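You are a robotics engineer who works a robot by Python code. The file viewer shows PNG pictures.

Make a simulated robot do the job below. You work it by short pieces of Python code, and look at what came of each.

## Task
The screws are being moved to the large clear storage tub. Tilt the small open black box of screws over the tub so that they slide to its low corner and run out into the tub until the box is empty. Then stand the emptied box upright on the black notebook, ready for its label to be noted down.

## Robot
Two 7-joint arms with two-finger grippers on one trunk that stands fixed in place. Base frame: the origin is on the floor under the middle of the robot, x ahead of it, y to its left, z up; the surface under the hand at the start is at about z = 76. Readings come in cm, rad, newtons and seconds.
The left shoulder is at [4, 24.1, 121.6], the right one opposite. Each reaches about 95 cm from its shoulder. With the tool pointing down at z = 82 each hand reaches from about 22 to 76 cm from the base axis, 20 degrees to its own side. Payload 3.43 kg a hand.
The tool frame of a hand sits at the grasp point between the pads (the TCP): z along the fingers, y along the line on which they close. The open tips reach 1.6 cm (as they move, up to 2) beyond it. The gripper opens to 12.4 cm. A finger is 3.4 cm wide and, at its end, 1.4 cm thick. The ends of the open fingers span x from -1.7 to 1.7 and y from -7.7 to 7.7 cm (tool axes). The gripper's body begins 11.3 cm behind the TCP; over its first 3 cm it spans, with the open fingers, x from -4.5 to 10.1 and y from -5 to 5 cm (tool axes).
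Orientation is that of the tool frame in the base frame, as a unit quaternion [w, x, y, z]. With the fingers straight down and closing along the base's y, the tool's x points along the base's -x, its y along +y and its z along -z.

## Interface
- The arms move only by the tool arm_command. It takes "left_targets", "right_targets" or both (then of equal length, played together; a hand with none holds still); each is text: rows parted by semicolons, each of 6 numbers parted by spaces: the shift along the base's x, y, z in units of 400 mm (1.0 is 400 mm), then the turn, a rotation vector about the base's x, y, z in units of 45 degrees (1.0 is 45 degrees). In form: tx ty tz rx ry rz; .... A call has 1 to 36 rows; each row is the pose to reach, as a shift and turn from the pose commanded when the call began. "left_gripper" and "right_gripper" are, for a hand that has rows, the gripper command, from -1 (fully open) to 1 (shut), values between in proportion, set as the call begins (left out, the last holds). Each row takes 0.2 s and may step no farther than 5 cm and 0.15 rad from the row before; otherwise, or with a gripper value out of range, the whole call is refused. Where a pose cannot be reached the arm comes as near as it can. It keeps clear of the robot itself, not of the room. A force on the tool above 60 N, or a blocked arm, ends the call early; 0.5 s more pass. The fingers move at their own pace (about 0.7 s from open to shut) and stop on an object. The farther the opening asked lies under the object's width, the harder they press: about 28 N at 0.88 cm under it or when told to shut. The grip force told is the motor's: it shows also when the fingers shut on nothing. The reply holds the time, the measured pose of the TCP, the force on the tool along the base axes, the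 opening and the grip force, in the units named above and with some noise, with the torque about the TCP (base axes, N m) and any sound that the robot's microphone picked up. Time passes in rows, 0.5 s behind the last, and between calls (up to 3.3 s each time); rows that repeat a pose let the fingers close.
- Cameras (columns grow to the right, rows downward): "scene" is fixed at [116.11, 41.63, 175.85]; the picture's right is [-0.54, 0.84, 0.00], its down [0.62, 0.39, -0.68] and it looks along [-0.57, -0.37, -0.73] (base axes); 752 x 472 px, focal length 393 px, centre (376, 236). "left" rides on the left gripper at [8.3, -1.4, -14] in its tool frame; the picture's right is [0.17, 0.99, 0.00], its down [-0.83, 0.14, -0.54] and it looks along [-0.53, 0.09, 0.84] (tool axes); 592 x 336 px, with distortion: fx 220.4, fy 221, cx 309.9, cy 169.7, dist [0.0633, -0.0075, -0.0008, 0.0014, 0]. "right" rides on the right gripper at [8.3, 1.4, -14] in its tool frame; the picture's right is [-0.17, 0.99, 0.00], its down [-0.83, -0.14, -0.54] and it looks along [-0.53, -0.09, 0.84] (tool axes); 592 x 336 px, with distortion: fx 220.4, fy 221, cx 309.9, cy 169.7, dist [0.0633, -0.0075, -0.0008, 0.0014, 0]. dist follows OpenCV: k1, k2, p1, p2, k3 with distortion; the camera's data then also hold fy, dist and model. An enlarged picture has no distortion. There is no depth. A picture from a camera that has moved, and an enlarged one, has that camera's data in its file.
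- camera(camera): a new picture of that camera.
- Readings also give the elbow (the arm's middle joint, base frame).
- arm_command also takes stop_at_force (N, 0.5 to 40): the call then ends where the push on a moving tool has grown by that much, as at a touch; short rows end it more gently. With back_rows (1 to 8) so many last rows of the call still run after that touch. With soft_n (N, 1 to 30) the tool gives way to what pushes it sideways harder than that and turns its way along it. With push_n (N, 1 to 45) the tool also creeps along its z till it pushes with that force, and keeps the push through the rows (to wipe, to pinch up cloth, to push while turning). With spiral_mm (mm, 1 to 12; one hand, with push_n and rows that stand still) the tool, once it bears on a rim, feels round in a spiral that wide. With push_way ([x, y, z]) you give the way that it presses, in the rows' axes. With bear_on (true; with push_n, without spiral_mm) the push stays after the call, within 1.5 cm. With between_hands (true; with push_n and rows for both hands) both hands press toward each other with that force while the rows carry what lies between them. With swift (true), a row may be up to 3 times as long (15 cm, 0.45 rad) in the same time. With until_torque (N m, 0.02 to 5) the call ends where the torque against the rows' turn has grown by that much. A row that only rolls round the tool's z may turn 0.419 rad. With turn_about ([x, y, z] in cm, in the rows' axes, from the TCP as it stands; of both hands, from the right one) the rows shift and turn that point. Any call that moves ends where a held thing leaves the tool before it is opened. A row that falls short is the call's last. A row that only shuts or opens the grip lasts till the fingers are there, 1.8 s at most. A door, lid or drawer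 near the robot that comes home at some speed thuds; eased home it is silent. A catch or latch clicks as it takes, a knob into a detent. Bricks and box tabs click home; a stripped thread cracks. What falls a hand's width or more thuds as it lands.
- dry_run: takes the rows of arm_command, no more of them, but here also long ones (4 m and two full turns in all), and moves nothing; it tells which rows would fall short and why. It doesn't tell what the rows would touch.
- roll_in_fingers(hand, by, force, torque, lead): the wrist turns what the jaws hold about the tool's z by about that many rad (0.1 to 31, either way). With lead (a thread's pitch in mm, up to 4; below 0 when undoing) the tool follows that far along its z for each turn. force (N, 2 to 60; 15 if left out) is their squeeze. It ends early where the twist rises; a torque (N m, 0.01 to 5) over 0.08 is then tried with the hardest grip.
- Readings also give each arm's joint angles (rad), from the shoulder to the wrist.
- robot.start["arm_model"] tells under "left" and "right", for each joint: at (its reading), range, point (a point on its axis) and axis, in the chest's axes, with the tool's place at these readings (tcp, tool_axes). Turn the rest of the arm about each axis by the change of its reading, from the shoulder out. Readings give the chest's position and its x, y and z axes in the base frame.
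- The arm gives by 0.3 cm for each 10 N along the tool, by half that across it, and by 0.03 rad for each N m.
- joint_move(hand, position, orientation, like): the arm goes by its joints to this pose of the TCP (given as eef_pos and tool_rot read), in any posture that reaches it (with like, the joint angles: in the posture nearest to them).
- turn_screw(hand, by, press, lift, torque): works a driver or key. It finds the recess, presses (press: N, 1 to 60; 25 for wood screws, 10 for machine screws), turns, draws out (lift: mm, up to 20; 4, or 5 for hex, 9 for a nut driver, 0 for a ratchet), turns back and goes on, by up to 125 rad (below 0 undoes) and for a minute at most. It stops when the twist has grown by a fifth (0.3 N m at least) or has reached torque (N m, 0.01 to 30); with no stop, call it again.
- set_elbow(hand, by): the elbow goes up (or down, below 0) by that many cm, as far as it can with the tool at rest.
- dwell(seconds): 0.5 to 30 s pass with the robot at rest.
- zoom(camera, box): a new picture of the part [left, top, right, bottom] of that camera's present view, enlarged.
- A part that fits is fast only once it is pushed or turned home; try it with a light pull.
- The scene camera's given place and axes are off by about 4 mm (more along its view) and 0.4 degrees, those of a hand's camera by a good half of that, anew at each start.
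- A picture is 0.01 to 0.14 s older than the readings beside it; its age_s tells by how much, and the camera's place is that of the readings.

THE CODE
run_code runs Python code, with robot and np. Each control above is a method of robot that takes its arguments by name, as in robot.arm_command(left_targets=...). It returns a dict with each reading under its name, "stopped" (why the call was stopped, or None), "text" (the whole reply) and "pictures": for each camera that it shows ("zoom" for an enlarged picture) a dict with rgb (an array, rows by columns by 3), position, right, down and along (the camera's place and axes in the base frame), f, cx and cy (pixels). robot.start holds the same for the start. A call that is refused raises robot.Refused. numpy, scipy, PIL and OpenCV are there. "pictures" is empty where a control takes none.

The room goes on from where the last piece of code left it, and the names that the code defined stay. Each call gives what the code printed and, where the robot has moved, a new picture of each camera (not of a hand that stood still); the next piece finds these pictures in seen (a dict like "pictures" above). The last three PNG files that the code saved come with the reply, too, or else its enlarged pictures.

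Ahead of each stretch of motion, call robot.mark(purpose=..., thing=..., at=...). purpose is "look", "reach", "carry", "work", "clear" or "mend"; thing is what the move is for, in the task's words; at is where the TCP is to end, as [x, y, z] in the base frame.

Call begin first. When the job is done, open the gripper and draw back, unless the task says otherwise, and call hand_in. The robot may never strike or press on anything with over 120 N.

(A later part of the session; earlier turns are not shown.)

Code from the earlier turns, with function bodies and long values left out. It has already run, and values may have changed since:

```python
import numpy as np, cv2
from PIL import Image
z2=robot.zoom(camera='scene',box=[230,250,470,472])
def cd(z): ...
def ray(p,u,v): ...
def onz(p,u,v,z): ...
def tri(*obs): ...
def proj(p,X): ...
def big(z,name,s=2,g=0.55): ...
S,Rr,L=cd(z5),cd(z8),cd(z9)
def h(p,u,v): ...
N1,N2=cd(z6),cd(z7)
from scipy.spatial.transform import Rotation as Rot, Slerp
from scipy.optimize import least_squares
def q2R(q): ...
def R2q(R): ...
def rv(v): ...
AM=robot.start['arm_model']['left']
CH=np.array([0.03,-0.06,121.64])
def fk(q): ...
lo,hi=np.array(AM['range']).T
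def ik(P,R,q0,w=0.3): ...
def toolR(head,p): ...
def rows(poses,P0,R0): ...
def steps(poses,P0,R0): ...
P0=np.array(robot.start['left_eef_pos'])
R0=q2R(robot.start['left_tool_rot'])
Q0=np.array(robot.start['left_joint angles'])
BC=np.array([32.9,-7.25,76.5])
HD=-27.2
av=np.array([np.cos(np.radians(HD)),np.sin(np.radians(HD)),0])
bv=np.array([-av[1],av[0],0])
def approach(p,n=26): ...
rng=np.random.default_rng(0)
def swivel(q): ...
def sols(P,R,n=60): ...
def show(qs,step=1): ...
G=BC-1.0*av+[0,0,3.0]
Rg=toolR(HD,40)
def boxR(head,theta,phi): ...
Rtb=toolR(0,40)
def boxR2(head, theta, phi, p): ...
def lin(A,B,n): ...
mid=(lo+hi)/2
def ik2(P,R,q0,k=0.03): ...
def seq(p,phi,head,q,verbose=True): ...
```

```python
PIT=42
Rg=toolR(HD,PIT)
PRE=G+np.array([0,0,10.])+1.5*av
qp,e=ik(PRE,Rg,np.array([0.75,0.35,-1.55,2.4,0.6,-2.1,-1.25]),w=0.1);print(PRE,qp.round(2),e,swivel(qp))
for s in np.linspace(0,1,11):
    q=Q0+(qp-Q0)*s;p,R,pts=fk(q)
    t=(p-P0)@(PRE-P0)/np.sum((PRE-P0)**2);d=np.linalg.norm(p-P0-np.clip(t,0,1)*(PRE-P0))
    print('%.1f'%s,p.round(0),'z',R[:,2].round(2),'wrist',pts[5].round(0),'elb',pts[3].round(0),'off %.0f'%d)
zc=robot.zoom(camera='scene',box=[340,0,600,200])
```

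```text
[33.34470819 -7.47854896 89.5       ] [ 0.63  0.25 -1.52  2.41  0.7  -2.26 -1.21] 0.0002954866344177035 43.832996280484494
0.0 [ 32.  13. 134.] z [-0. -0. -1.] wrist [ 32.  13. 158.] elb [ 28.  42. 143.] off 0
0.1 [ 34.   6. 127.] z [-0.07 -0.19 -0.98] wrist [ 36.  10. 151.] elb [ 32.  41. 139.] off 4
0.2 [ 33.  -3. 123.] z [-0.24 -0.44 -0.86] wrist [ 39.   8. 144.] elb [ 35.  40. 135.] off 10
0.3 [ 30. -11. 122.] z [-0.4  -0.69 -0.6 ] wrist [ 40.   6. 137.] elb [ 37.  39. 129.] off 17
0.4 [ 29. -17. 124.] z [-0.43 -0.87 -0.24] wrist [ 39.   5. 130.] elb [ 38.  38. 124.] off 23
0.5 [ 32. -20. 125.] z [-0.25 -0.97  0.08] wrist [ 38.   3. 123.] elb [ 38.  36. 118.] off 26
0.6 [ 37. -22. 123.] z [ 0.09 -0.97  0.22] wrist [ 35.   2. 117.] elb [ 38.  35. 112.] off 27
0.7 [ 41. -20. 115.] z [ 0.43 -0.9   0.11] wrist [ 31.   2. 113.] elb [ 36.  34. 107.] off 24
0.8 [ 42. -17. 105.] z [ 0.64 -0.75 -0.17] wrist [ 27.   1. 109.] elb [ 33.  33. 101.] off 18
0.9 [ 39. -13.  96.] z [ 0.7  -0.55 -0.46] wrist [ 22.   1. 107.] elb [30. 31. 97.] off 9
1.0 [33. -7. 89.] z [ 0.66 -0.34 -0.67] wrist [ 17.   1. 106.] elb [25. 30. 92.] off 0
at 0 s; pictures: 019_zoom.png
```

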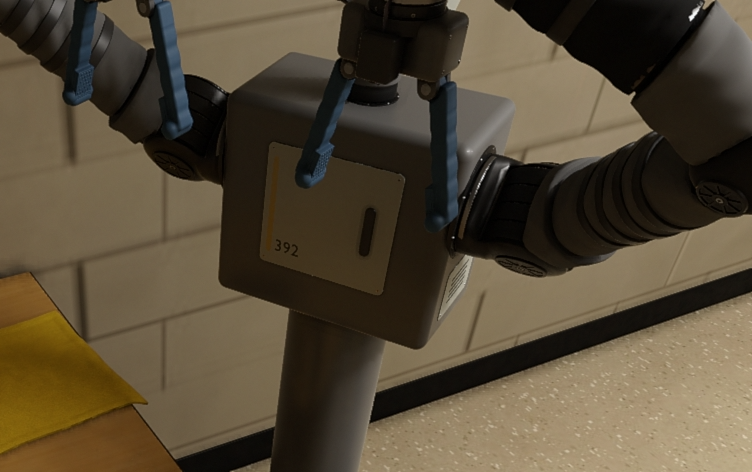

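```python
C=cd(zc)
def onx(p,u,v,x):
    o,d=ray(p,u,v);return o+d*(x-o[0])/d[0]
for x in (8,10,12,14):
    print(x,[onx(C,u,v,x).round(1).tolist() for u,v in [(219,285),(425,350),(228,95),(465,150),(262,258),(385,295)]])
print([onx(C,u,v,0).round(1).tolist() for u,v in [(281,390),(374,400)]])
for pre in (G+[0,0,11.5]+3*av,G+[0,0,11.5]+5*av):
    qp,e=ik(pre,Rg,np.array([0.75,0.35,-1.55,2.4,0.6,-2.1,-1.25]),w=0.1);print(pre,qp.round(2),e,swivel(qp),[p.round(0) for p in fk(qp)[2][3:]])
```

```text
8 [[8.0, -16.0, 103.1], [8.0, 15.8, 103.6], [8.0, -16.2, 129.8], [8.0, 14.6, 130.1], [8.0, -9.4, 109.4], [8.0, 8.9, 109.6]]
10 [[10.0, -14.9, 104.5], [10.0, 16.3, 104.9], [10.0, -15.2, 130.6], [10.0, 15.1, 130.9], [10.0, -8.5, 110.7], [10.0, 9.5, 110.8]]
12 [[12.0, -13.8, 105.8], [12.0, 16.8, 106.2], [12.0, -14.1, 131.5], [12.0, 15.6, 131.8], [12.0, -7.6, 111.9], [12.0, 10.1, 112.1]]
14 [[14.0, -12.8, 107.2], [14.0, 17.2, 107.6], [14.0, -13.0, 132.3], [14.0, 16.1, 132.6], [14.0, -6.6, 113.1], [14.0, 10.7, 113.3]]
[[0.0, -7.6, 82.5], [0.0, 8.1, 86.9]]
[34.67883275 -8.16419585 91.        ] [ 0.65  0.22 -1.47  2.4   0.77 -2.29 -1.21] 0.0003921702941243957 44.20452988088251 [array([26., 29., 93.]), array([25., 19., 96.]), array([ 18.,   0., 107.]), array([ 22.,  -2., 104.])]
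[36.45766549 -9.07839171 91.        ] [ 0.7   0.22 -1.46  2.35  0.78 -2.23 -1.23] 0.0003203081611457087 47.061566998520455 [array([28., 29., 94.]), array([27., 18., 97.]), array([ 20.,  -1., 107.]), array([ 24.,  -3., 104.])]
at 0 s; pictures: none, as the robot has not moved
```

```python
PRE=G+[0,0,11.5]+3*av
qp,e=ik(PRE,Rg,np.array([0.75,0.35,-1.55,2.4,0.6,-2.1,-1.25]),w=0.1)
robot.mark(purpose='reach',thing='small open black box of screws',at=PRE.round(1).tolist())
try:
    r=robot.joint_move(hand='left',position=PRE.tolist(),orientation=R2q(Rg),like=qp.tolist())
    print(r['text'])
except robot.Refused as ex: print('refused',ex)
```

```text
time_s: 6.6
left_eef_pos: [34.8, -8.18, 90.99]
left_tool_rot: [0.098, 0.887, -0.216, 0.396]
left_contact_force: [0.8, 0.0, -0.1]
left_wrist_torque: [0.0, -0.01, -0.01]
left_grip_width: 12.39
left_finger_force: 0.1
left_joint angles: [0.639, 0.225, -1.459, 2.398, 0.752, -2.279, -1.234]
left_elbow: [25.82, 29.26, 92.49]
right_eef_pos: [29.03, -17.71, 134.43]
right_tool_rot: [0.001, 0.059, 0.998, 0.001]
right_contact_force: [-0.1, -0.2, 0.5]
right_wrist_torque: [-0.03, 0.0, 0.01]
right_grip_width: 12.39
right_finger_force: 0.0
right_joint angles: [2.48, 0.756, -1.478, 1.915, -1.658, 2.534, -2.653]
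right_elbow: [21.39, -47.14, 144.23]
chest position: [0.03, -0.06, 121.64]
chest axes: [[1.0, 0.0, 0.0], [0.0, 1.0, 0.0], [0.0, 0.0, 1.0]]
at 7 s; pictures: scene, left
```

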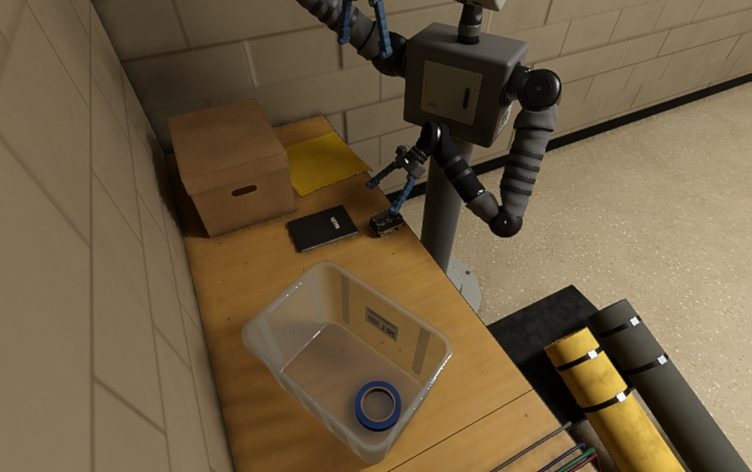

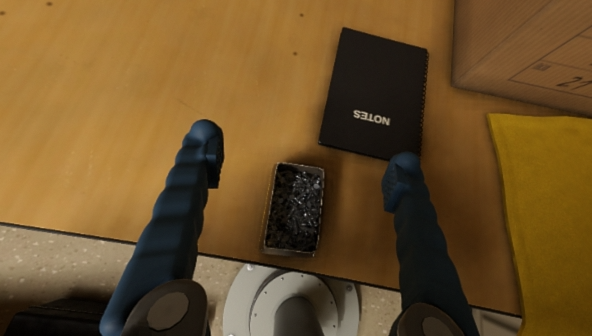

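```python
zd=robot.zoom(camera='left',box=[235,150,355,268]);big(zd,'a.png',2,0.6)
ze=robot.zoom(camera='left',box=[300,15,450,175]);big(ze,'b.png',2,0.6)
zf=robot.zoom(camera='scene',box=[345,110,485,245]);big(zf,'c.png',2,0.6)
```

```text
at 7 s; pictures: a.png, b.png, c.png
```

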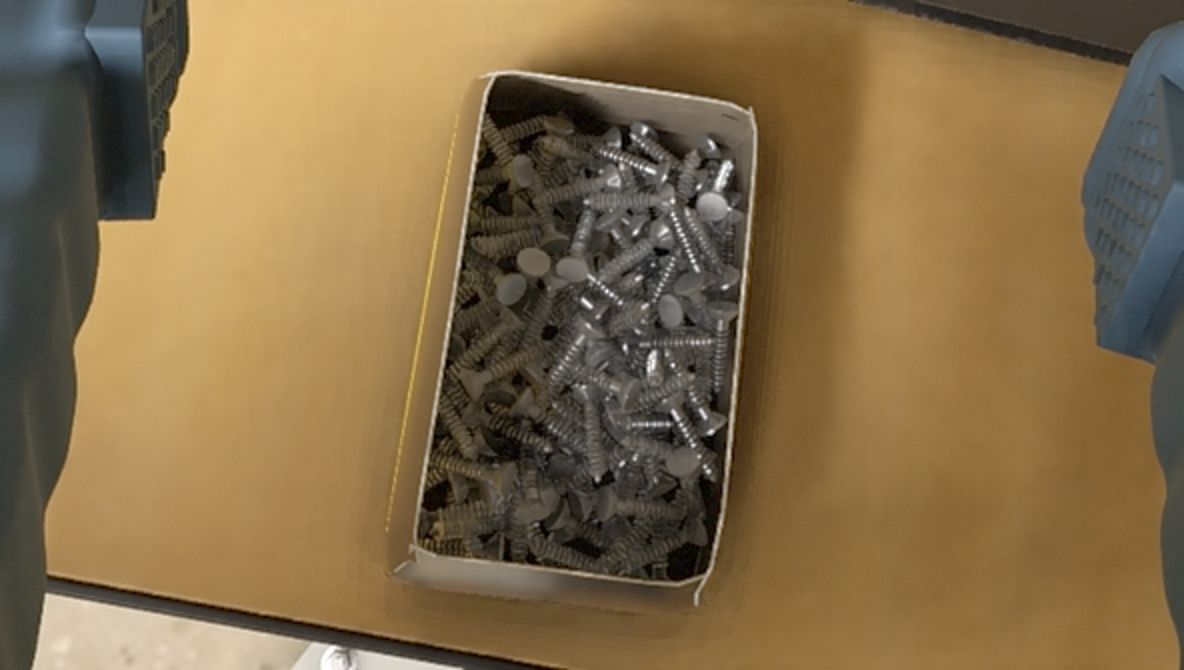

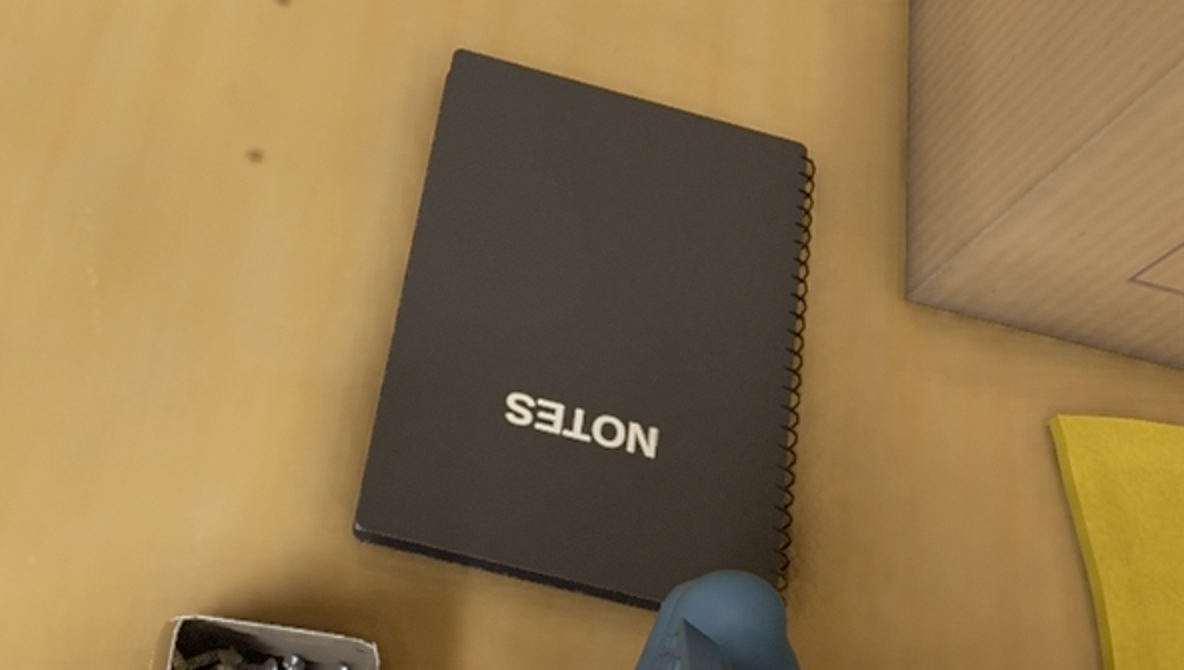

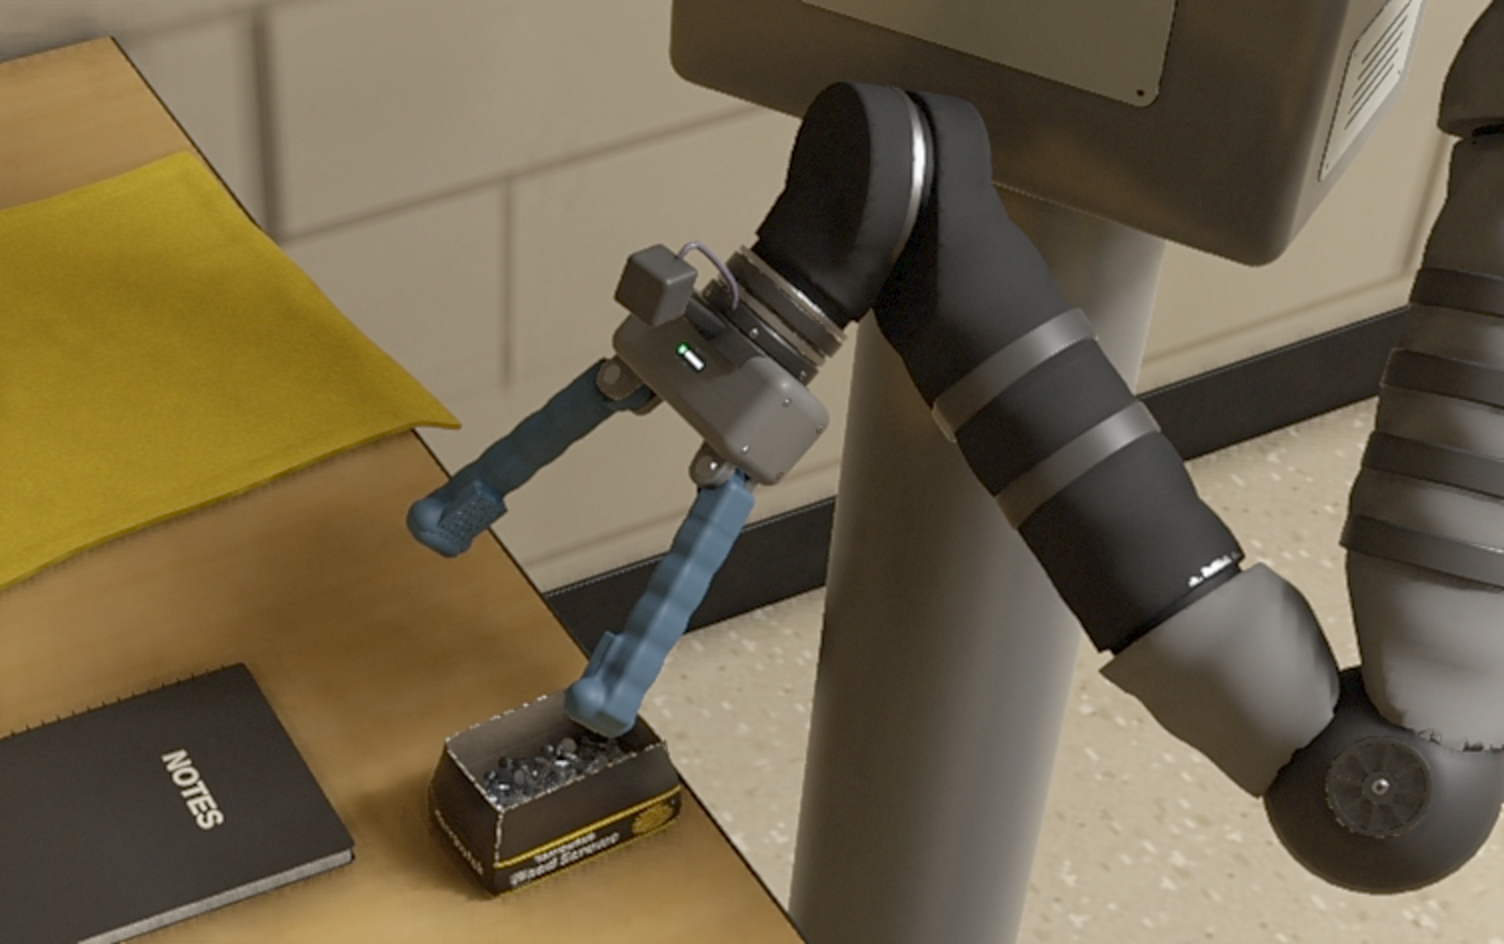

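```python
D=cd(zd);E=cd(ze)
cs={'A':(h(S,588,585),h(Rr,655,605),h(L,582,617),h(D,492,72)),'B':(h(S,420,380),h(Rr,428,562),h(L,362,497),h(D,753,111)),
'C':(h(S,900,187),h(Rr,540,108),h(L,495,103),h(D,705,583)),'D':(h(S,1072,382),h(Rr,780,162),h(L,732,240),h(D,414,549))}
pts={}
for k,v in cs.items():
    pts[k]=onz(*v[3],82.0)
    print(k,tri(*v),tri(v[0],v[3]),pts[k].round(2))
c=np.mean(list(pts.values()),0);d=(pts['A']-pts['D']+pts['B']-pts['C'])/2
print(c,np.degrees(np.arctan2(d[1],d[0])),np.linalg.norm(d),np.linalg.norm(pts['A']-pts['B']))
y1,y2=onz(D,457/2,115/2,79.1),onz(D,387/2,532/2,79.1);print('yellow',(y1-c)@bv,(y2-c)@bv)
print('nb',tri((N1,618,262),(N2,396,95),h(E,354,525)),tri((N1,200,405),(N2,329,309),h(E,457,48)),tri((N1,102,196),(N2,177,273),h(E,806,144)))
print('spot',tri((N2,413,264),h(E,255,156)))
```

```text
A (array([38.17, -6.9 , 82.04]), [0.11, 0.29, 0.32, 0.14]) (array([38.2 , -6.76, 82.09]), [0.0, 0.0]) [38.22 -6.77 82.  ]
B (array([ 35.75, -11.65,  82.06]), [0.1, 0.26, 0.32, 0.18]) (array([ 35.75, -11.49,  82.13]), [0.04, 0.04]) [ 35.76 -11.48  82.  ]
C (array([27.65, -7.45, 82.13]), [0.16, 0.31, 0.36, 0.18]) (array([27.73, -7.25, 82.26]), [0.02, 0.02]) [27.7 -7.3 82. ]
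D (array([30.07, -2.73, 82.04]), [0.14, 0.32, 0.28, 0.18]) (array([30.17, -2.57, 82.19]), [0.04, 0.04]) [30.18 -2.58 82.  ]
[32.96665006 -7.0318024  82.        ] -27.460089234748704 9.0710434875282 5.312672019790035
yellow 3.413666435694013 3.4442323202978744
nb (array([ 40.41, -13.76,  77.48]), [0.1, 0.3, 0.34]) (array([ 58.02, -24.76,  77.53]), [0.04, 0.02, 0.03]) (array([ 50.32, -37.36,  77.49]), [0.15, 0.07, 0.2])
spot (array([ 56.41, -15.9 ,  76.03]), [0.05, 0.05])
at 7 s; pictures: none, as the robot has not moved
```

```python
HD=-27.4;av=np.array([np.cos(np.radians(HD)),np.sin(np.radians(HD)),0]);bv=np.array([-av[1],av[0],0])
BC=np.array([32.97,-7.05,76.3])
cur=[PRE.copy(),Rg.copy()]
def brief(r):
    print('stopped',r['stopped'],{k[5:]:np.round(r[k],3).tolist() for k in r if k.startswith('left_')})
    for l in r['text'].splitlines():
        if not l.startswith(('left_','right_','chest','time_s')): print(l)
def go(poses,**kw):
    st=steps(poses,*cur);assert st[0]<=5 and st[1]<=0.15,st
    r=robot.arm_command(left_targets=rows(poses,*cur),**kw)
    if r['stopped']: cur[:]=[np.array(r['left_eef_pos']),q2R(r['left_tool_rot'])]
    else: cur[:]=[poses[-1][0].copy(),poses[-1][1].copy()]
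    brief(r);return r
def dry(poses):
    print(steps(poses,*cur),robot.dry_run(left_targets=rows(poses,*cur))['text'])
def ease(A,B,n):
    s=Slerp([0,1],Rot.from_matrix([A[1],B[1]]));out=[]
    for i in range(1,n+1):
        u=(1-np.cos(np.pi*i/n))/2;out.append((A[0]+(B[0]-A[0])*u,s(u).as_matrix()))
    return out
Rg=toolR(HD,PIT);G=BC-0.9*av+[0,0,3.0]
ps=ease(cur,(G,Rg),7)
t=robot.dry_run(left_targets=rows(ps,*cur))['text'];print(t)
if 'short' not in t or 'no row' in t.lower():
    robot.mark(purpose='reach',thing='small open black box of screws',at=G.round(1).tolist())
    r=go(ps,left_gripper=-0.55)
```

```text
every row is in reach
stopped None {'eef_pos': [32.06, -6.7, 79.3], 'tool_rot': [0.097, 0.887, -0.215, 0.396], 'contact_force': [-0.1, -0.4, 0.4], 'wrist_torque': [0.01, 0.01, -0.03], 'grip_width': 9.6, 'finger_force': 0.1, 'joint angles': [0.653, 0.349, -1.775, 2.238, 0.361, -1.902, -1.171], 'elbow': [25.15, 33.66, 93.03]}
left joints allow a turn about the tool's z of: [2.967, -3.316]
at 9 s; pictures: scene, left
```

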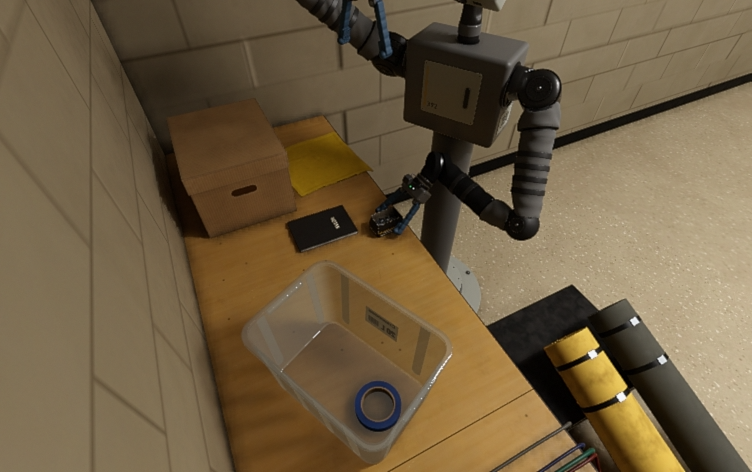

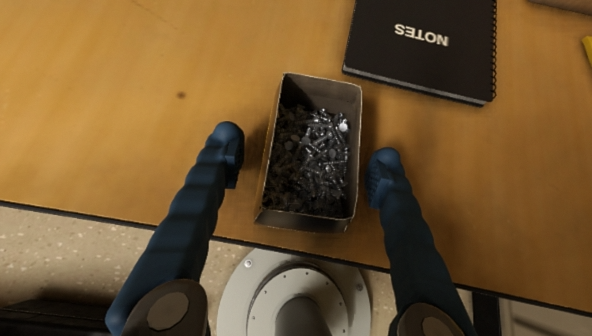

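```python
zg=robot.zoom(camera='left',box=[190,60,420,245]);big(zg,'a.png',2,0.6)
zh=robot.zoom(camera='scene',box=[355,190,430,245]);big(zh,'b.png',2,0.6)
p=seen['left']
for k,(u,v) in dict(A=(283,73),B=(362,86),C=(352,219),D=(261,207)).items():
    X=onz(p,u,v,82.05);print(k,X.round(2),((X-r['left_eef_pos'])@np.c_[av,bv]).round(2))
```

```text
A [37.87 -6.62 82.05] [5.12 2.75]
B [ 35.5  -11.43  82.05] [ 5.23 -2.61]
C [27.66 -7.23 82.05] [-3.66 -2.49]
D [30.07 -2.63 82.05] [-3.64  2.7 ]
at 9 s; pictures: a.png, b.png
```

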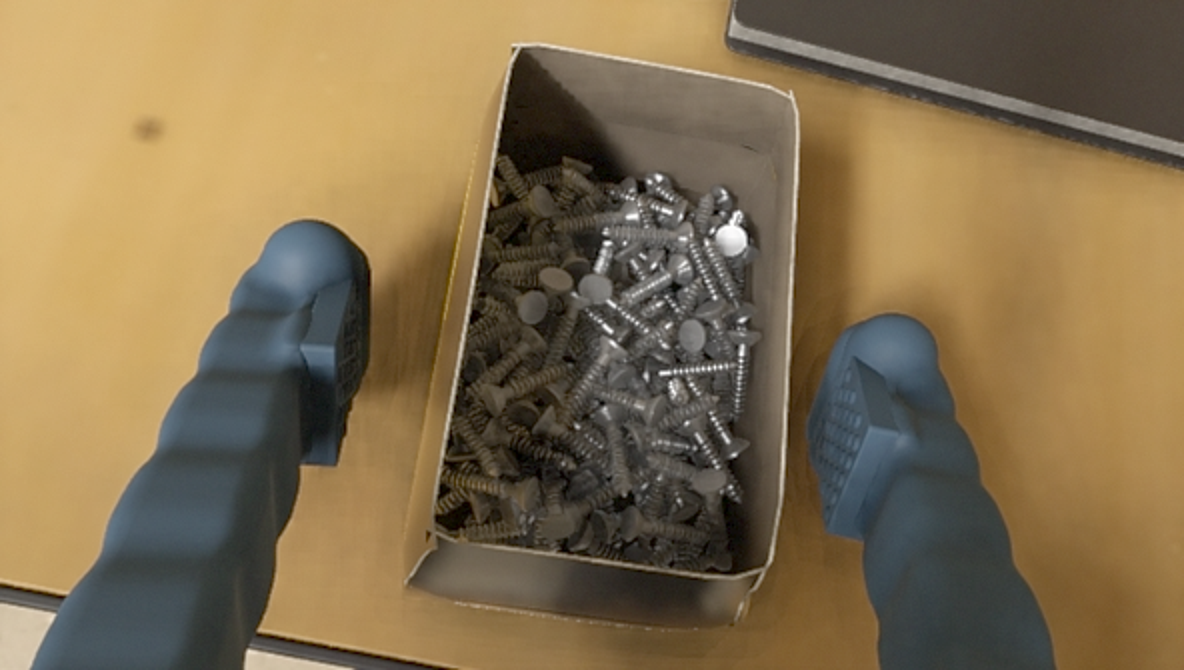

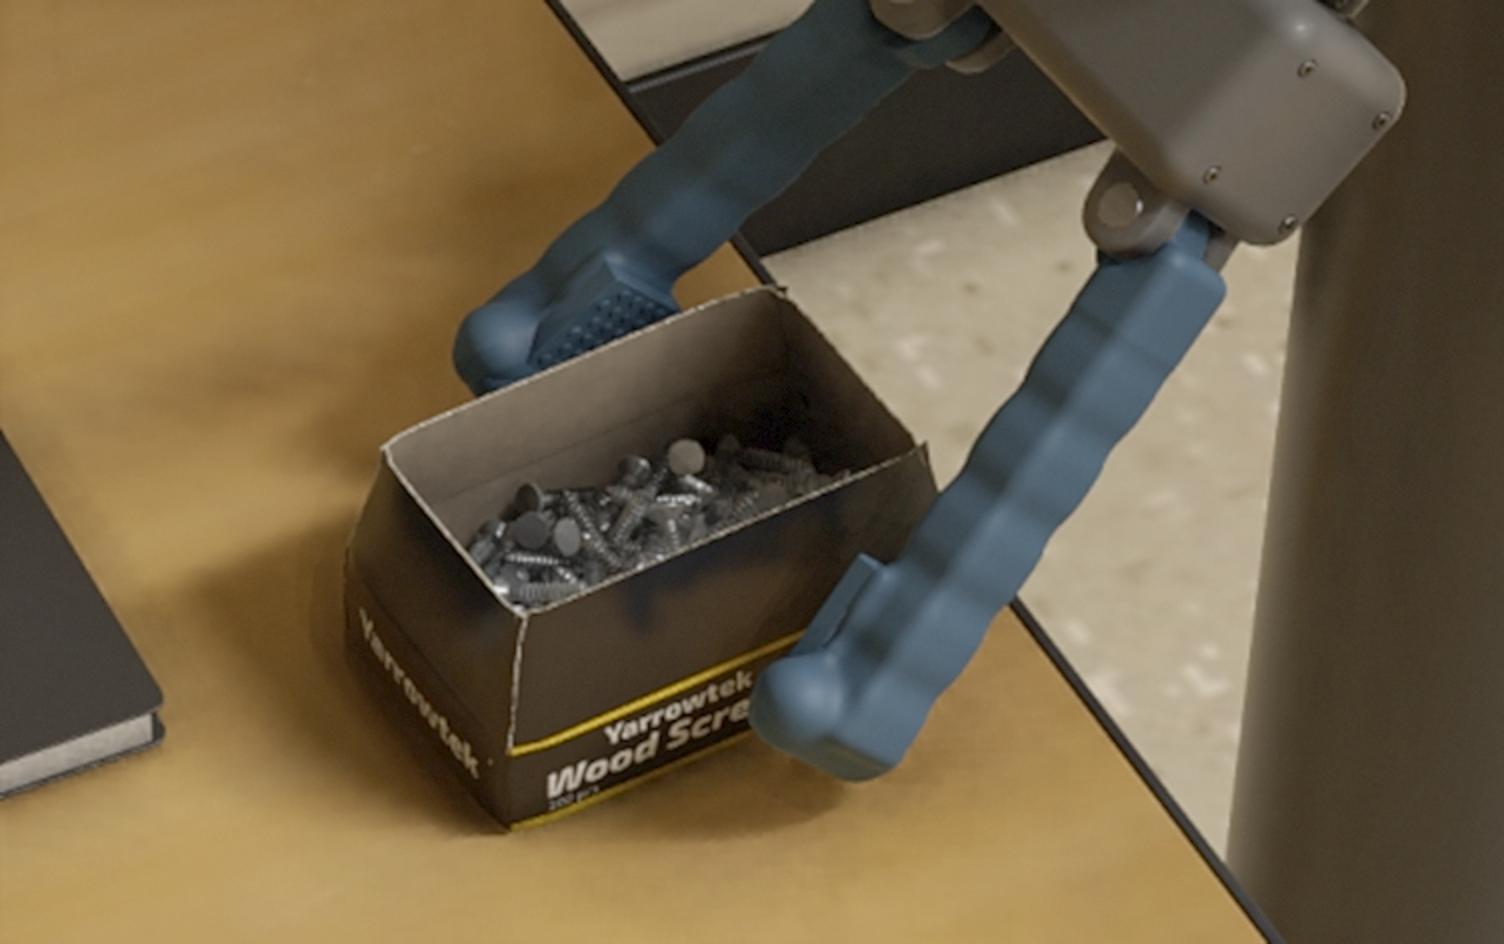

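```python
r=go([(cur[0].copy(),cur[1].copy())],left_gripper=0.05)
```

```text
stopped None {'eef_pos': [32.04, -6.7, 79.29], 'tool_rot': [0.098, 0.888, -0.215, 0.395], 'contact_force': [-0.2, 0.1, 0.5], 'mean force': [-0.31, 0.05, 0.05], 'wrist_torque': [-0.01, 0.08, -0.07], 'grip_width': 7.18, 'finger_force': 27.5, 'joint angles': [0.651, 0.349, -1.773, 2.238, 0.361, -1.904, -1.171], 'elbow': [25.15, 33.66, 93.03]}
left joints allow a turn about the tool's z of: [2.967, -3.316]
at 9 s; pictures: scene, left
```

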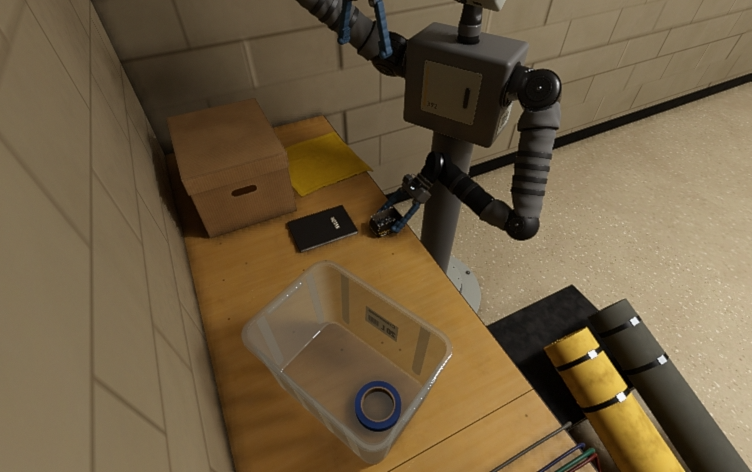

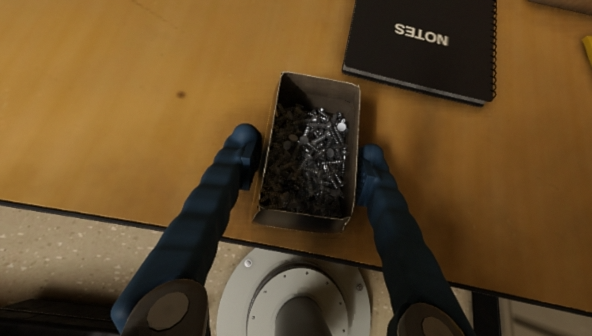

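```python
Rtb=toolR(0,PIT)           # tool axes in the box frame
LIP=np.array([5.2,2.7,2.75])
HP=-15;PHI=40
# tub walls as points
ty=np.radians(-5);Rt_=rv([0,0,ty]);TC=np.array([85,13.8,0])
def rrect(hx,hy,r,z):
    o=[]
    for sx,sy,a0 in ((1,1,0),(-1,1,90),(-1,-1,180),(1,-1,270)):
        for a in np.radians(np.linspace(a0,a0+90,6)): o.append([sx*(hx-r)+r*np.cos(a),sy*(hy-r)+r*np.sin(a),z])
    o=np.array(o+[o[0]]);o=np.vstack([np.linspace(a,b,max(2,int(np.linalg.norm(b-a)/0.7))) for a,b in zip(o,o[1:])])
    return o@Rt_.T+TC
TUB=np.vstack([rrect(15.2,20,4,100.2),rrect(13.8,18.6,3,100.2),rrect(13.4,18.2,3,96),rrect(13,17.8,3,92)])
im=cd(z2)['rgb'].copy()
for X in TUB[:len(rrect(15.2,20,4,100.2))]:
    u,v=proj(cd(z2),X);cv2.circle(im,(int(u),int(v)),1,(255,0,0),-1)
Image.fromarray(im).save('a.png')
def dbox(Pl,l,hh): return np.linalg.norm(np.maximum(0,np.maximum(np.array(l)-Pl,Pl-np.array(hh))),axis=1).min()
def clear(P,R):
    Pl=(TUB-P)@R;Pb=Pl@Rtb.T
    return dict(box=dbox(Pb,[-4.6,-3.6,-3.2],[6.2,3.6,2.8]),fing=dbox(Pl,[-1.7,-5.6,-11.3],[1.7,5.6,2]),body=dbox(Pl,[-4.5,-5.5,-29],[4.5,5.5,-11.3]),cam=dbox(Pl,[0,-4,-17],[11,1.5,-11.3]))
def pour(th,lip):
    Rb=boxR2(HP,th,PHI,PIT);return (np.array(lip)-Rb@LIP,Rb@Rtb)
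def lipz(th): return np.interp(th,[0,20,40,60,80,100,115,130,145,155],[109.5,106,102.5,100,99,100.5,104,108,112.5,115.5])
q=np.array(r['left_joint angles'])
for th in range(0,156,10):
    P,R=pour(th,[84,9,lipz(th)]);q,e=ik2(P,R,q)
    print(th,P.round(1),{k:round(v,1) for k,v in clear(P,R).items()},q.round(2),round(e,1),'elb',fk(q)[2][3].round(0),'wr',fk(q)[2][5].round(0))
zi=robot.zoom(camera='left',box=[190,60,420,245]);big(zi,'b.png',2,0.6)
```

```text
0 [ 78.3   7.7 106.8] {'box': np.float64(4.2), 'fing': np.float64(7.5), 'body': np.float64(10.8), 'cam': np.float64(14.1)} [ 1.31  0.39 -1.09  1.38  1.16 -1.41 -2.1 ] 0.0 elb [ 38.  35. 114.] wr [ 61.  12. 123.]
10 [ 78.1   6.8 106. ] {'box': np.float64(4.0), 'fing': np.float64(6.5), 'body': np.float64(11.0), 'cam': np.float64(14.0)} [ 1.35  0.31 -1.09  1.26  1.29 -1.53 -1.95] 0.0 elb [ 39.  33. 115.] wr [ 63.  11. 125.]
20 [ 78.5   5.7 105.4] {'box': np.float64(3.5), 'fing': np.float64(5.5), 'body': np.float64(11.0), 'cam': np.float64(13.6)} [ 1.39  0.22 -1.07  1.1   1.38 -1.61 -1.77] 0.0 elb [ 40.  29. 116.] wr [ 65.   9. 126.]
30 [ 79.5   4.4 104.7] {'box': np.float64(3.7), 'fing': np.float64(4.9), 'body': np.float64(10.8), 'cam': np.float64(13.1)} [ 1.43  0.12 -1.05  0.89  1.41 -1.64 -1.55] 0.0 elb [ 41.  26. 118.] wr [ 68.   8. 126.]
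40 [ 81.1   3.4 104.1] {'box': np.float64(4.7), 'fing': np.float64(5.0), 'body': np.float64(10.5), 'cam': np.float64(12.5)} [ 1.47  0.   -1.03  0.65  1.39 -1.58 -1.33] 0.0 elb [ 41.  22. 119.] wr [ 70.   6. 126.]
50 [ 82.9   3.2 103.9] {'box': np.float64(4.7), 'fing': np.float64(6.1), 'body': np.float64(10.4), 'cam': np.float64(12.1)} [ 1.5  -0.07 -1.01  0.46  1.34 -1.47 -1.11] 0.0 elb [ 40.  19. 121.] wr [ 71.   6. 125.]
60 [ 84.3   3.6 103.6] {'box': np.float64(4.2), 'fing': np.float64(6.6), 'body': np.float64(10.0), 'cam': np.float64(11.0)} [ 1.46 -0.04 -1.    0.53  1.27 -1.39 -0.81] 0.0 elb [ 41.  20. 119.] wr [ 71.   7. 124.]
70 [ 84.9   4.4 103.9] {'box': np.float64(4.9), 'fing': np.float64(6.1), 'body': np.float64(8.5), 'cam': np.float64(8.1)} [ 1.39  0.06 -0.99  0.74  1.18 -1.33 -0.52] 0.0 elb [ 40.  24. 117.] wr [ 70.   8. 123.]
80 [ 85.    5.2 104.2] {'box': np.float64(5.8), 'fing': np.float64(6.0), 'body': np.float64(6.7), 'cam': np.float64(5.2)} [ 1.3   0.15 -0.97  0.94  1.05 -1.25 -0.28] 0.0 elb [ 40.  27. 114.] wr [ 68.  10. 121.]
90 [ 84.8   6.1 105.5] {'box': np.float64(6.9), 'fing': np.float64(6.3), 'body': np.float64(6.0), 'cam': np.float64(3.5)} [ 1.22  0.22 -0.93  1.12  0.9  -1.17 -0.09] 0.0 elb [ 39.  30. 111.] wr [ 65.  11. 119.]
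100 [ 84.2   6.9 106.6] {'box': np.float64(8.2), 'fing': np.float64(6.5), 'body': np.float64(5.1), 'cam': np.float64(1.9)} [ 1.13  0.27 -0.88  1.26  0.72 -1.07  0.06] 0.0 elb [ 37.  32. 108.] wr [ 63.  13. 118.]
110 [ 83.5   7.7 109.1] {'box': np.float64(10.2), 'fing': np.float64(7.5), 'body': np.float64(5.8), 'cam': np.float64(2.0)} [ 1.05  0.3  -0.81  1.37  0.56 -0.98  0.17] 0.0 elb [ 36.  33. 106.] wr [ 61.  14. 117.]
120 [ 82.8   8.4 111.7] {'box': np.float64(12.1), 'fing': np.float64(8.6), 'body': np.float64(6.5), 'cam': np.float64(2.1)} [ 0.96  0.31 -0.73  1.45  0.38 -0.87  0.26] 0.0 elb [ 35.  33. 103.] wr [ 59.  15. 116.]
130 [ 82.    9.2 114.1] {'box': np.float64(13.7), 'fing': np.float64(9.8), 'body': np.float64(7.4), 'cam': np.float64(2.5)} [ 0.88  0.29 -0.64  1.5   0.2  -0.73  0.32] 0.0 elb [ 33.  33. 101.] wr [ 58.  16. 114.]
140 [ 81.2   9.9 116.8] {'box': np.float64(15.5), 'fing': np.float64(11.1), 'body': np.float64(8.3), 'cam': np.float64(3.0)} [ 0.81  0.24 -0.54  1.52  0.03 -0.56  0.36] 0.0 elb [32. 31. 99.] wr [ 58.  16. 113.]
150 [ 80.6  10.6 119.2] {'box': np.float64(17.5), 'fing': np.float64(12.4), 'body': np.float64(9.0), 'cam': np.float64(3.2)} [ 0.75  0.17 -0.42  1.51 -0.13 -0.37  0.35] 0.0 elb [31. 29. 97.] wr [ 58.  17. 112.]
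at 9 s; pictures: a.png, b.png
```

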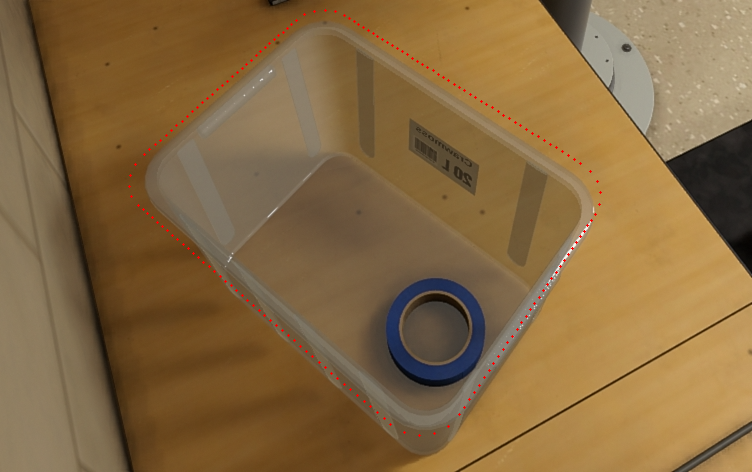

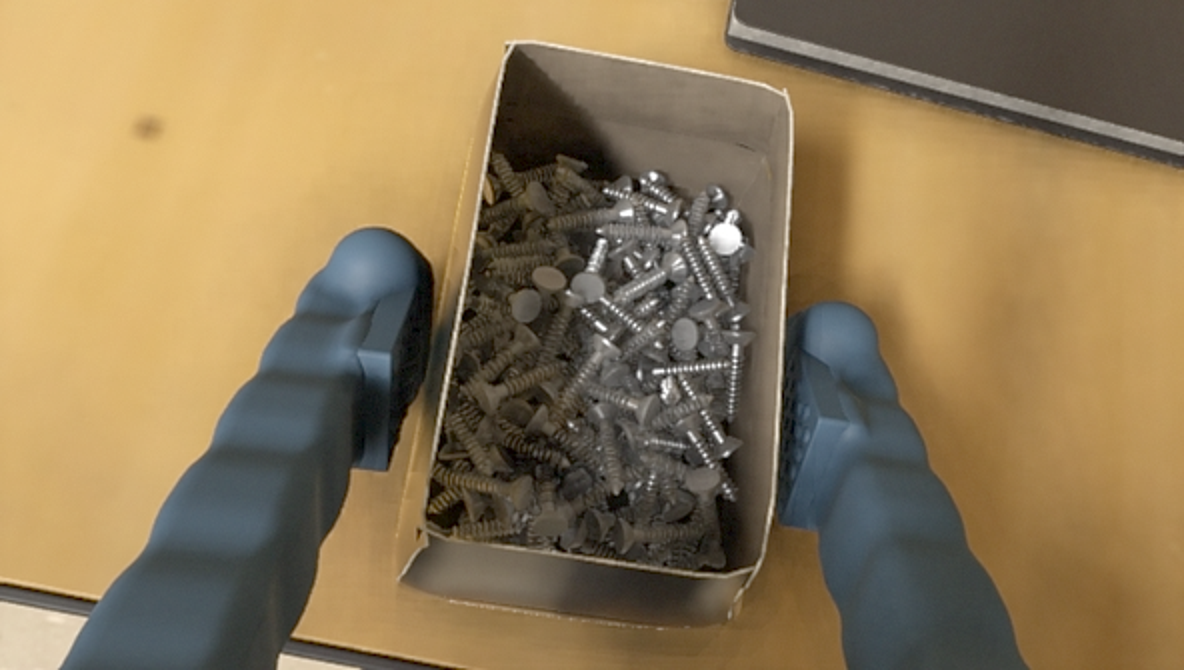

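```python
TUB=np.vstack([rrect(14.8,19.6,4,100.2),rrect(13.3,18.1,3,100.2),rrect(13.0,17.8,3,96),rrect(12.6,17.4,3,92)])
from scipy.interpolate import PchipInterpolator as PC
lx=PC([0,30,50,70,100,155],[84.5,83,82,82.5,84.5,84.5])
lz=PC([0,20,40,60,80,100,115,130,145,155],[110,107,103.5,101,100,102,105.3,109,113.2,116])
def pp(th): return pour(th,[float(lx(th)),10,float(lz(th))])
Pe,Re=pp(0)
cp=np.array([cur[0],cur[0]+[0,0,16],[50,2,113],Pe])
def bez(cp,n,Ra,Rb,ramp=0.3):
    t=np.linspace(0,1,400)[:,None];B=(1-t)**3*cp[0]+3*(1-t)**2*t*cp[1]+3*(1-t)*t*t*cp[2]+t**3*cp[3]
    s=np.r_[0,np.cumsum(np.linalg.norm(np.diff(B,axis=0),axis=1))];s/=s[-1]
    tt=np.linspace(0,1,400);v=np.sin(np.pi/2*np.clip(np.minimum(tt,1-tt)/ramp,0,1));U=np.cumsum(v);U/=U[-1]
    sl=Slerp([0,1],Rot.from_matrix([Ra,Rb]));out=[]
    for i in range(1,n+1):
        u=min(1,np.interp(i/n,tt,U));out.append((np.array([np.interp(u,s,B[:,k]) for k in range(3)]),sl(u).as_matrix()))
    return out
ps=bez(cp,22,cur[1],Re)
cl=[min(clear(P,R).values()) for P,R in ps];print(np.round(cl,1),steps(ps,*cur))
print([round(min(clear(*pp(th)).values()),1) for th in range(0,156,10)])
t=robot.dry_run(left_targets=rows(ps+[pp(th) for th in range(15,151,15)],*cur))['text'];print(t)
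if 'every row' in t and min(cl)>3:
    robot.mark(purpose='carry',thing='small open black box of screws',at=Pe.round(1).tolist())
    r=go(ps)
```

```text
[33.8 33.4 32.7 31.2 29.1 26.7 24.1 21.6 18.9 16.  13.1 10.2  7.5  5.3
  4.6  4.9  4.9  4.8  4.5  4.2  4.4  4.5] (np.float64(3.719869998208567), 0.012580221648170452)
[np.float64(4.5), np.float64(4.3), np.float64(3.8), np.float64(3.5), np.float64(4.0), np.float64(5.1), np.float64(5.2), np.float64(5.7), np.float64(5.9), np.float64(4.4), np.float64(3.4), np.float64(3.2), np.float64(3.2), np.float64(3.5), np.float64(3.7), np.float64(3.7)]
every row is in reach
stopped stopped in row 11 (left hand): the held thing left the tool; the commanded pose is now the measured one {'eef_pos': [43.54, -1.93, 100.65], 'tool_rot': [0.079, 0.896, -0.182, 0.397], 'contact_force': [-1.2, 0.2, 0.0], 'wrist_torque': [-0.02, -0.01, 0.03], 'grip_width': 5.86, 'finger_force': 0.0, 'joint angles': [0.749, 0.264, -1.037, 2.442, 1.22, -2.484, -1.262], 'elbow': [29.49, 30.97, 96.13]}
left joints allow a turn about the tool's z of: [2.967, -1.745]
stopped in row 11 (left hand): the held thing left the tool; the commanded pose is now the measured one
at 12 s; pictures: scene, left
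```

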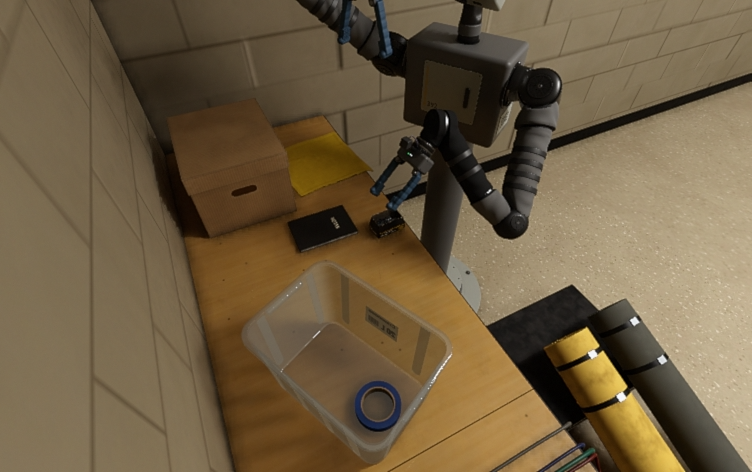

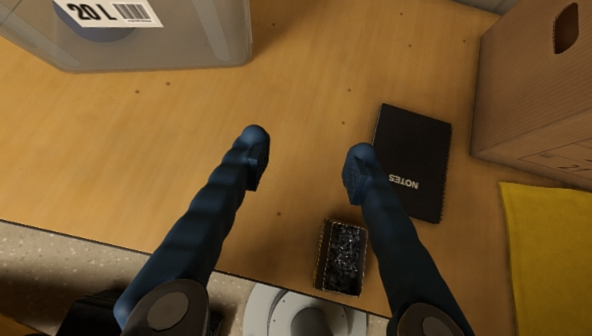

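```python
print(r['text'])
zj=robot.zoom(camera='scene',box=[355,198,419,243]);big(zj,'a.png',2,0.55)
zk=robot.zoom(camera='left',box=[280,205,400,310]);big(zk,'b.png',2,0.6)
zl=robot.zoom(camera='right',box=[320,35,380,90]);big(zl,'c.png',2,0.55)
```

```text
time_s: 12.0
left_eef_pos: [43.54, -1.93, 100.65]
left_tool_rot: [0.079, 0.896, -0.182, 0.397]
left_contact_force: [-1.2, 0.2, 0.0]
left_wrist_torque: [-0.02, -0.01, 0.03]
left_grip_width: 5.86
left_finger_force: 0.0
left_joint angles: [0.749, 0.264, -1.037, 2.442, 1.22, -2.484, -1.262]
left_elbow: [29.49, 30.97, 96.13]
right_eef_pos: [29.05, -17.88, 134.65]
right_tool_rot: [0.001, 0.059, 0.998, 0.001]
right_contact_force: [-0.8, -0.2, 0.0]
right_wrist_torque: [0.02, -0.01, 0.01]
right_grip_width: 12.39
right_finger_force: 0.1
right_joint angles: [2.48, 0.756, -1.478, 1.915, -1.658, 2.534, -2.653]
right_elbow: [21.63, -47.2, 144.47]
left joints allow a turn about the tool's z of: [2.967, -1.745]
chest position: [0.0, -0.07, 121.64]
chest axes: [[1.0, -0.0001, 0.0004], [0.0001, 1.0, 0.0001], [-0.0004, -0.0001, 1.0]]
stopped in row 11 (left hand): the held thing left the tool; the commanded pose is now the measured one
at 12 s; pictures: a.png, b.png, c.png
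```

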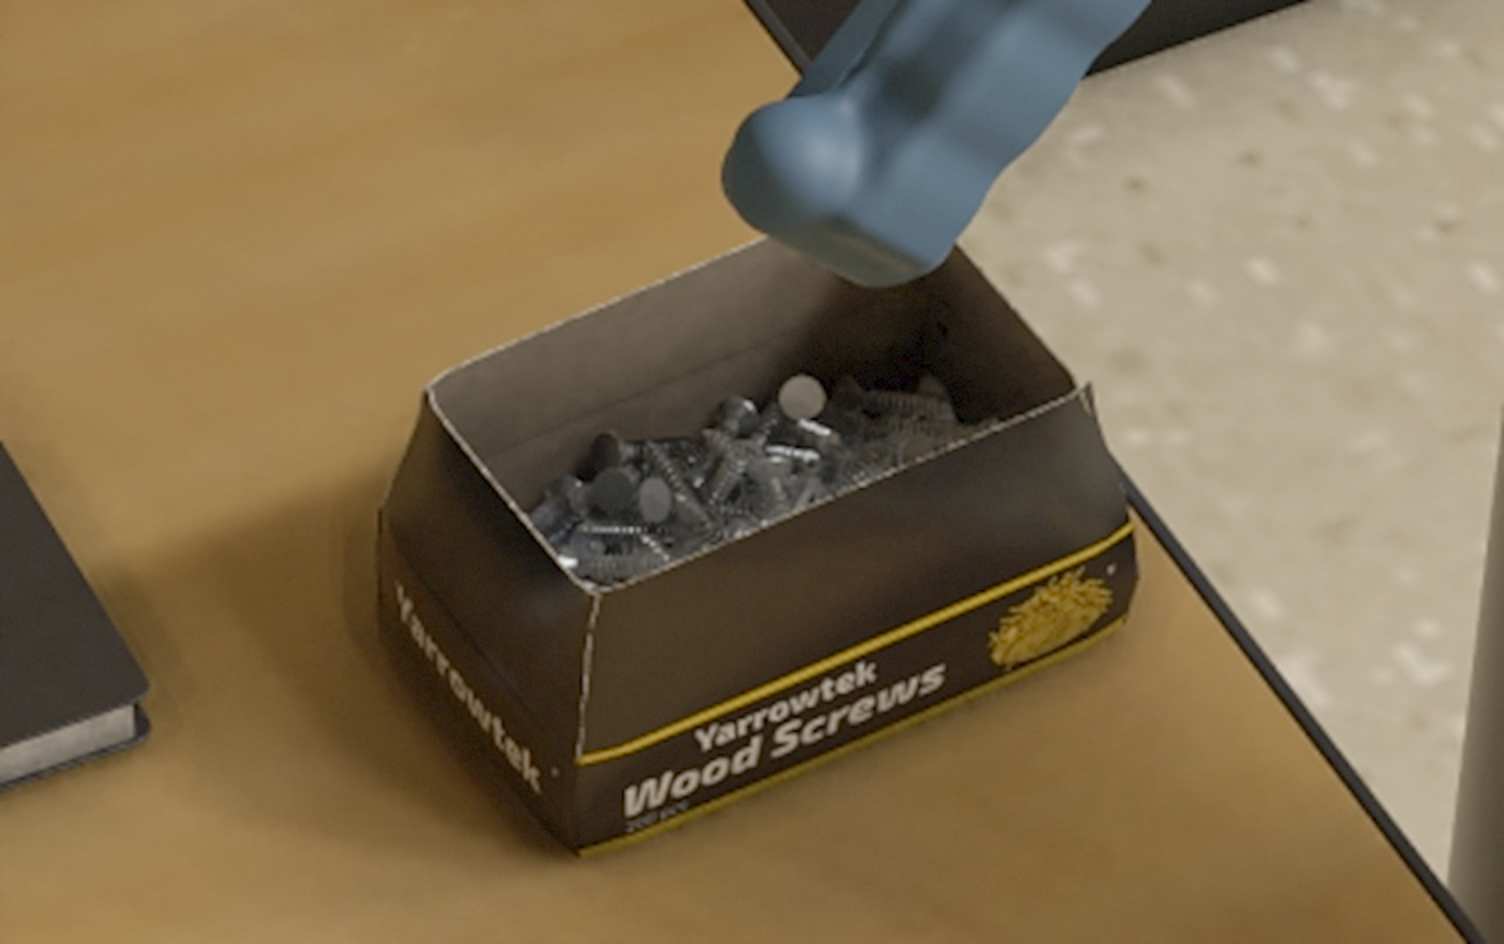

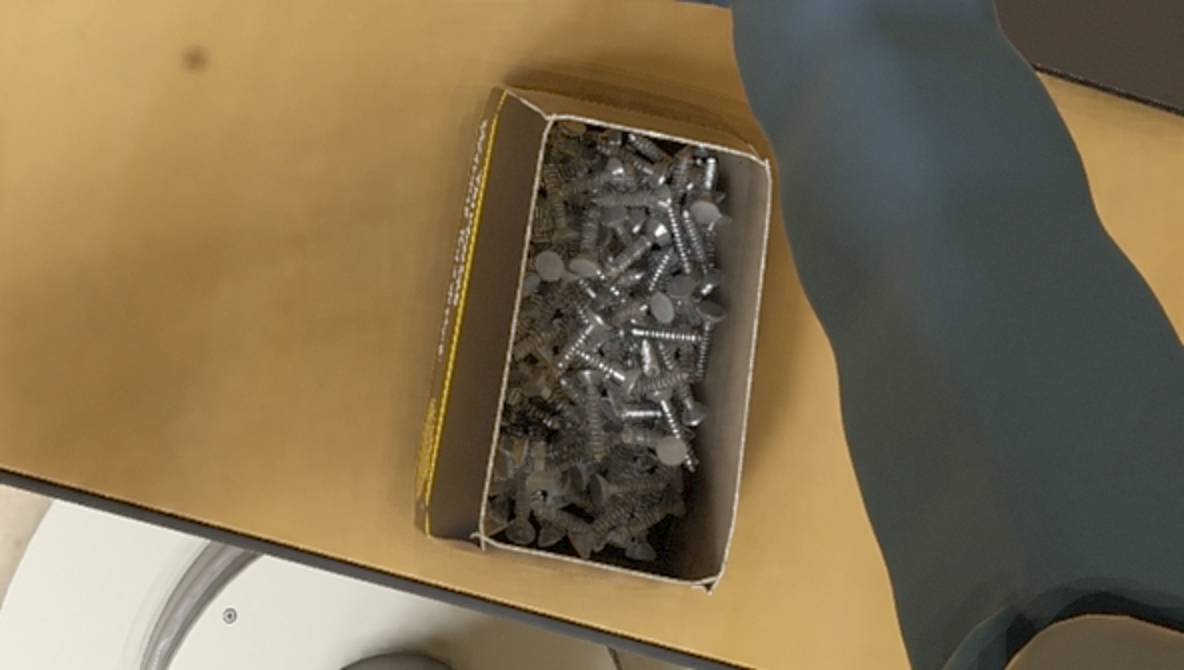

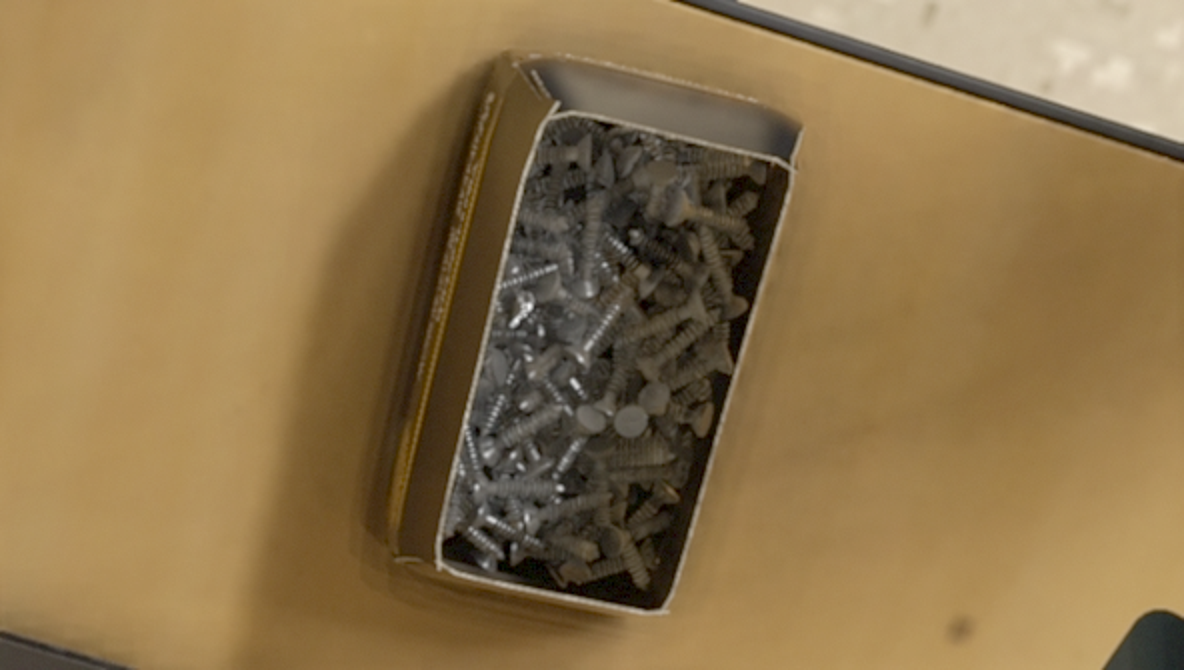

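```python
for n,z in dict(zg=zg,zh=zh,zi=zi,zj=zj).items(): print(n,{k:v for k,v in z.items() if k in('time_s','left_grip_width','left_finger_force','left_contact_force','text')},cd(z)['age_s'])
zm=robot.zoom(camera='scene',box=[362,165,422,220]);big(zm,'a.png',2,0.55)
zn=robot.zoom(camera='left',box=[215,115,395,225]);big(zn,'b.png',2,0.5)
a=cd(zi)['rgb'][90:300,140:460].astype(float)/255
Image.fromarray((a**0.55*255).astype(np.uint8)).resize((1280,840),Image.BICUBIC).save('c.png')
```

```text
zg {'text': '1.83 times; it has an f, cx and cy of its own'} 0.044
zh {'text': '8.58 times; it has an f, cx and cy of its own'} 0.043
zi {'text': '1.83 times; it has an f, cx and cy of its own'} 0.032
zj {'text': '10.49 times; it has an f, cx and cy of its own'} 0.05
at 12 s; pictures: a.png, b.png, c.png
```

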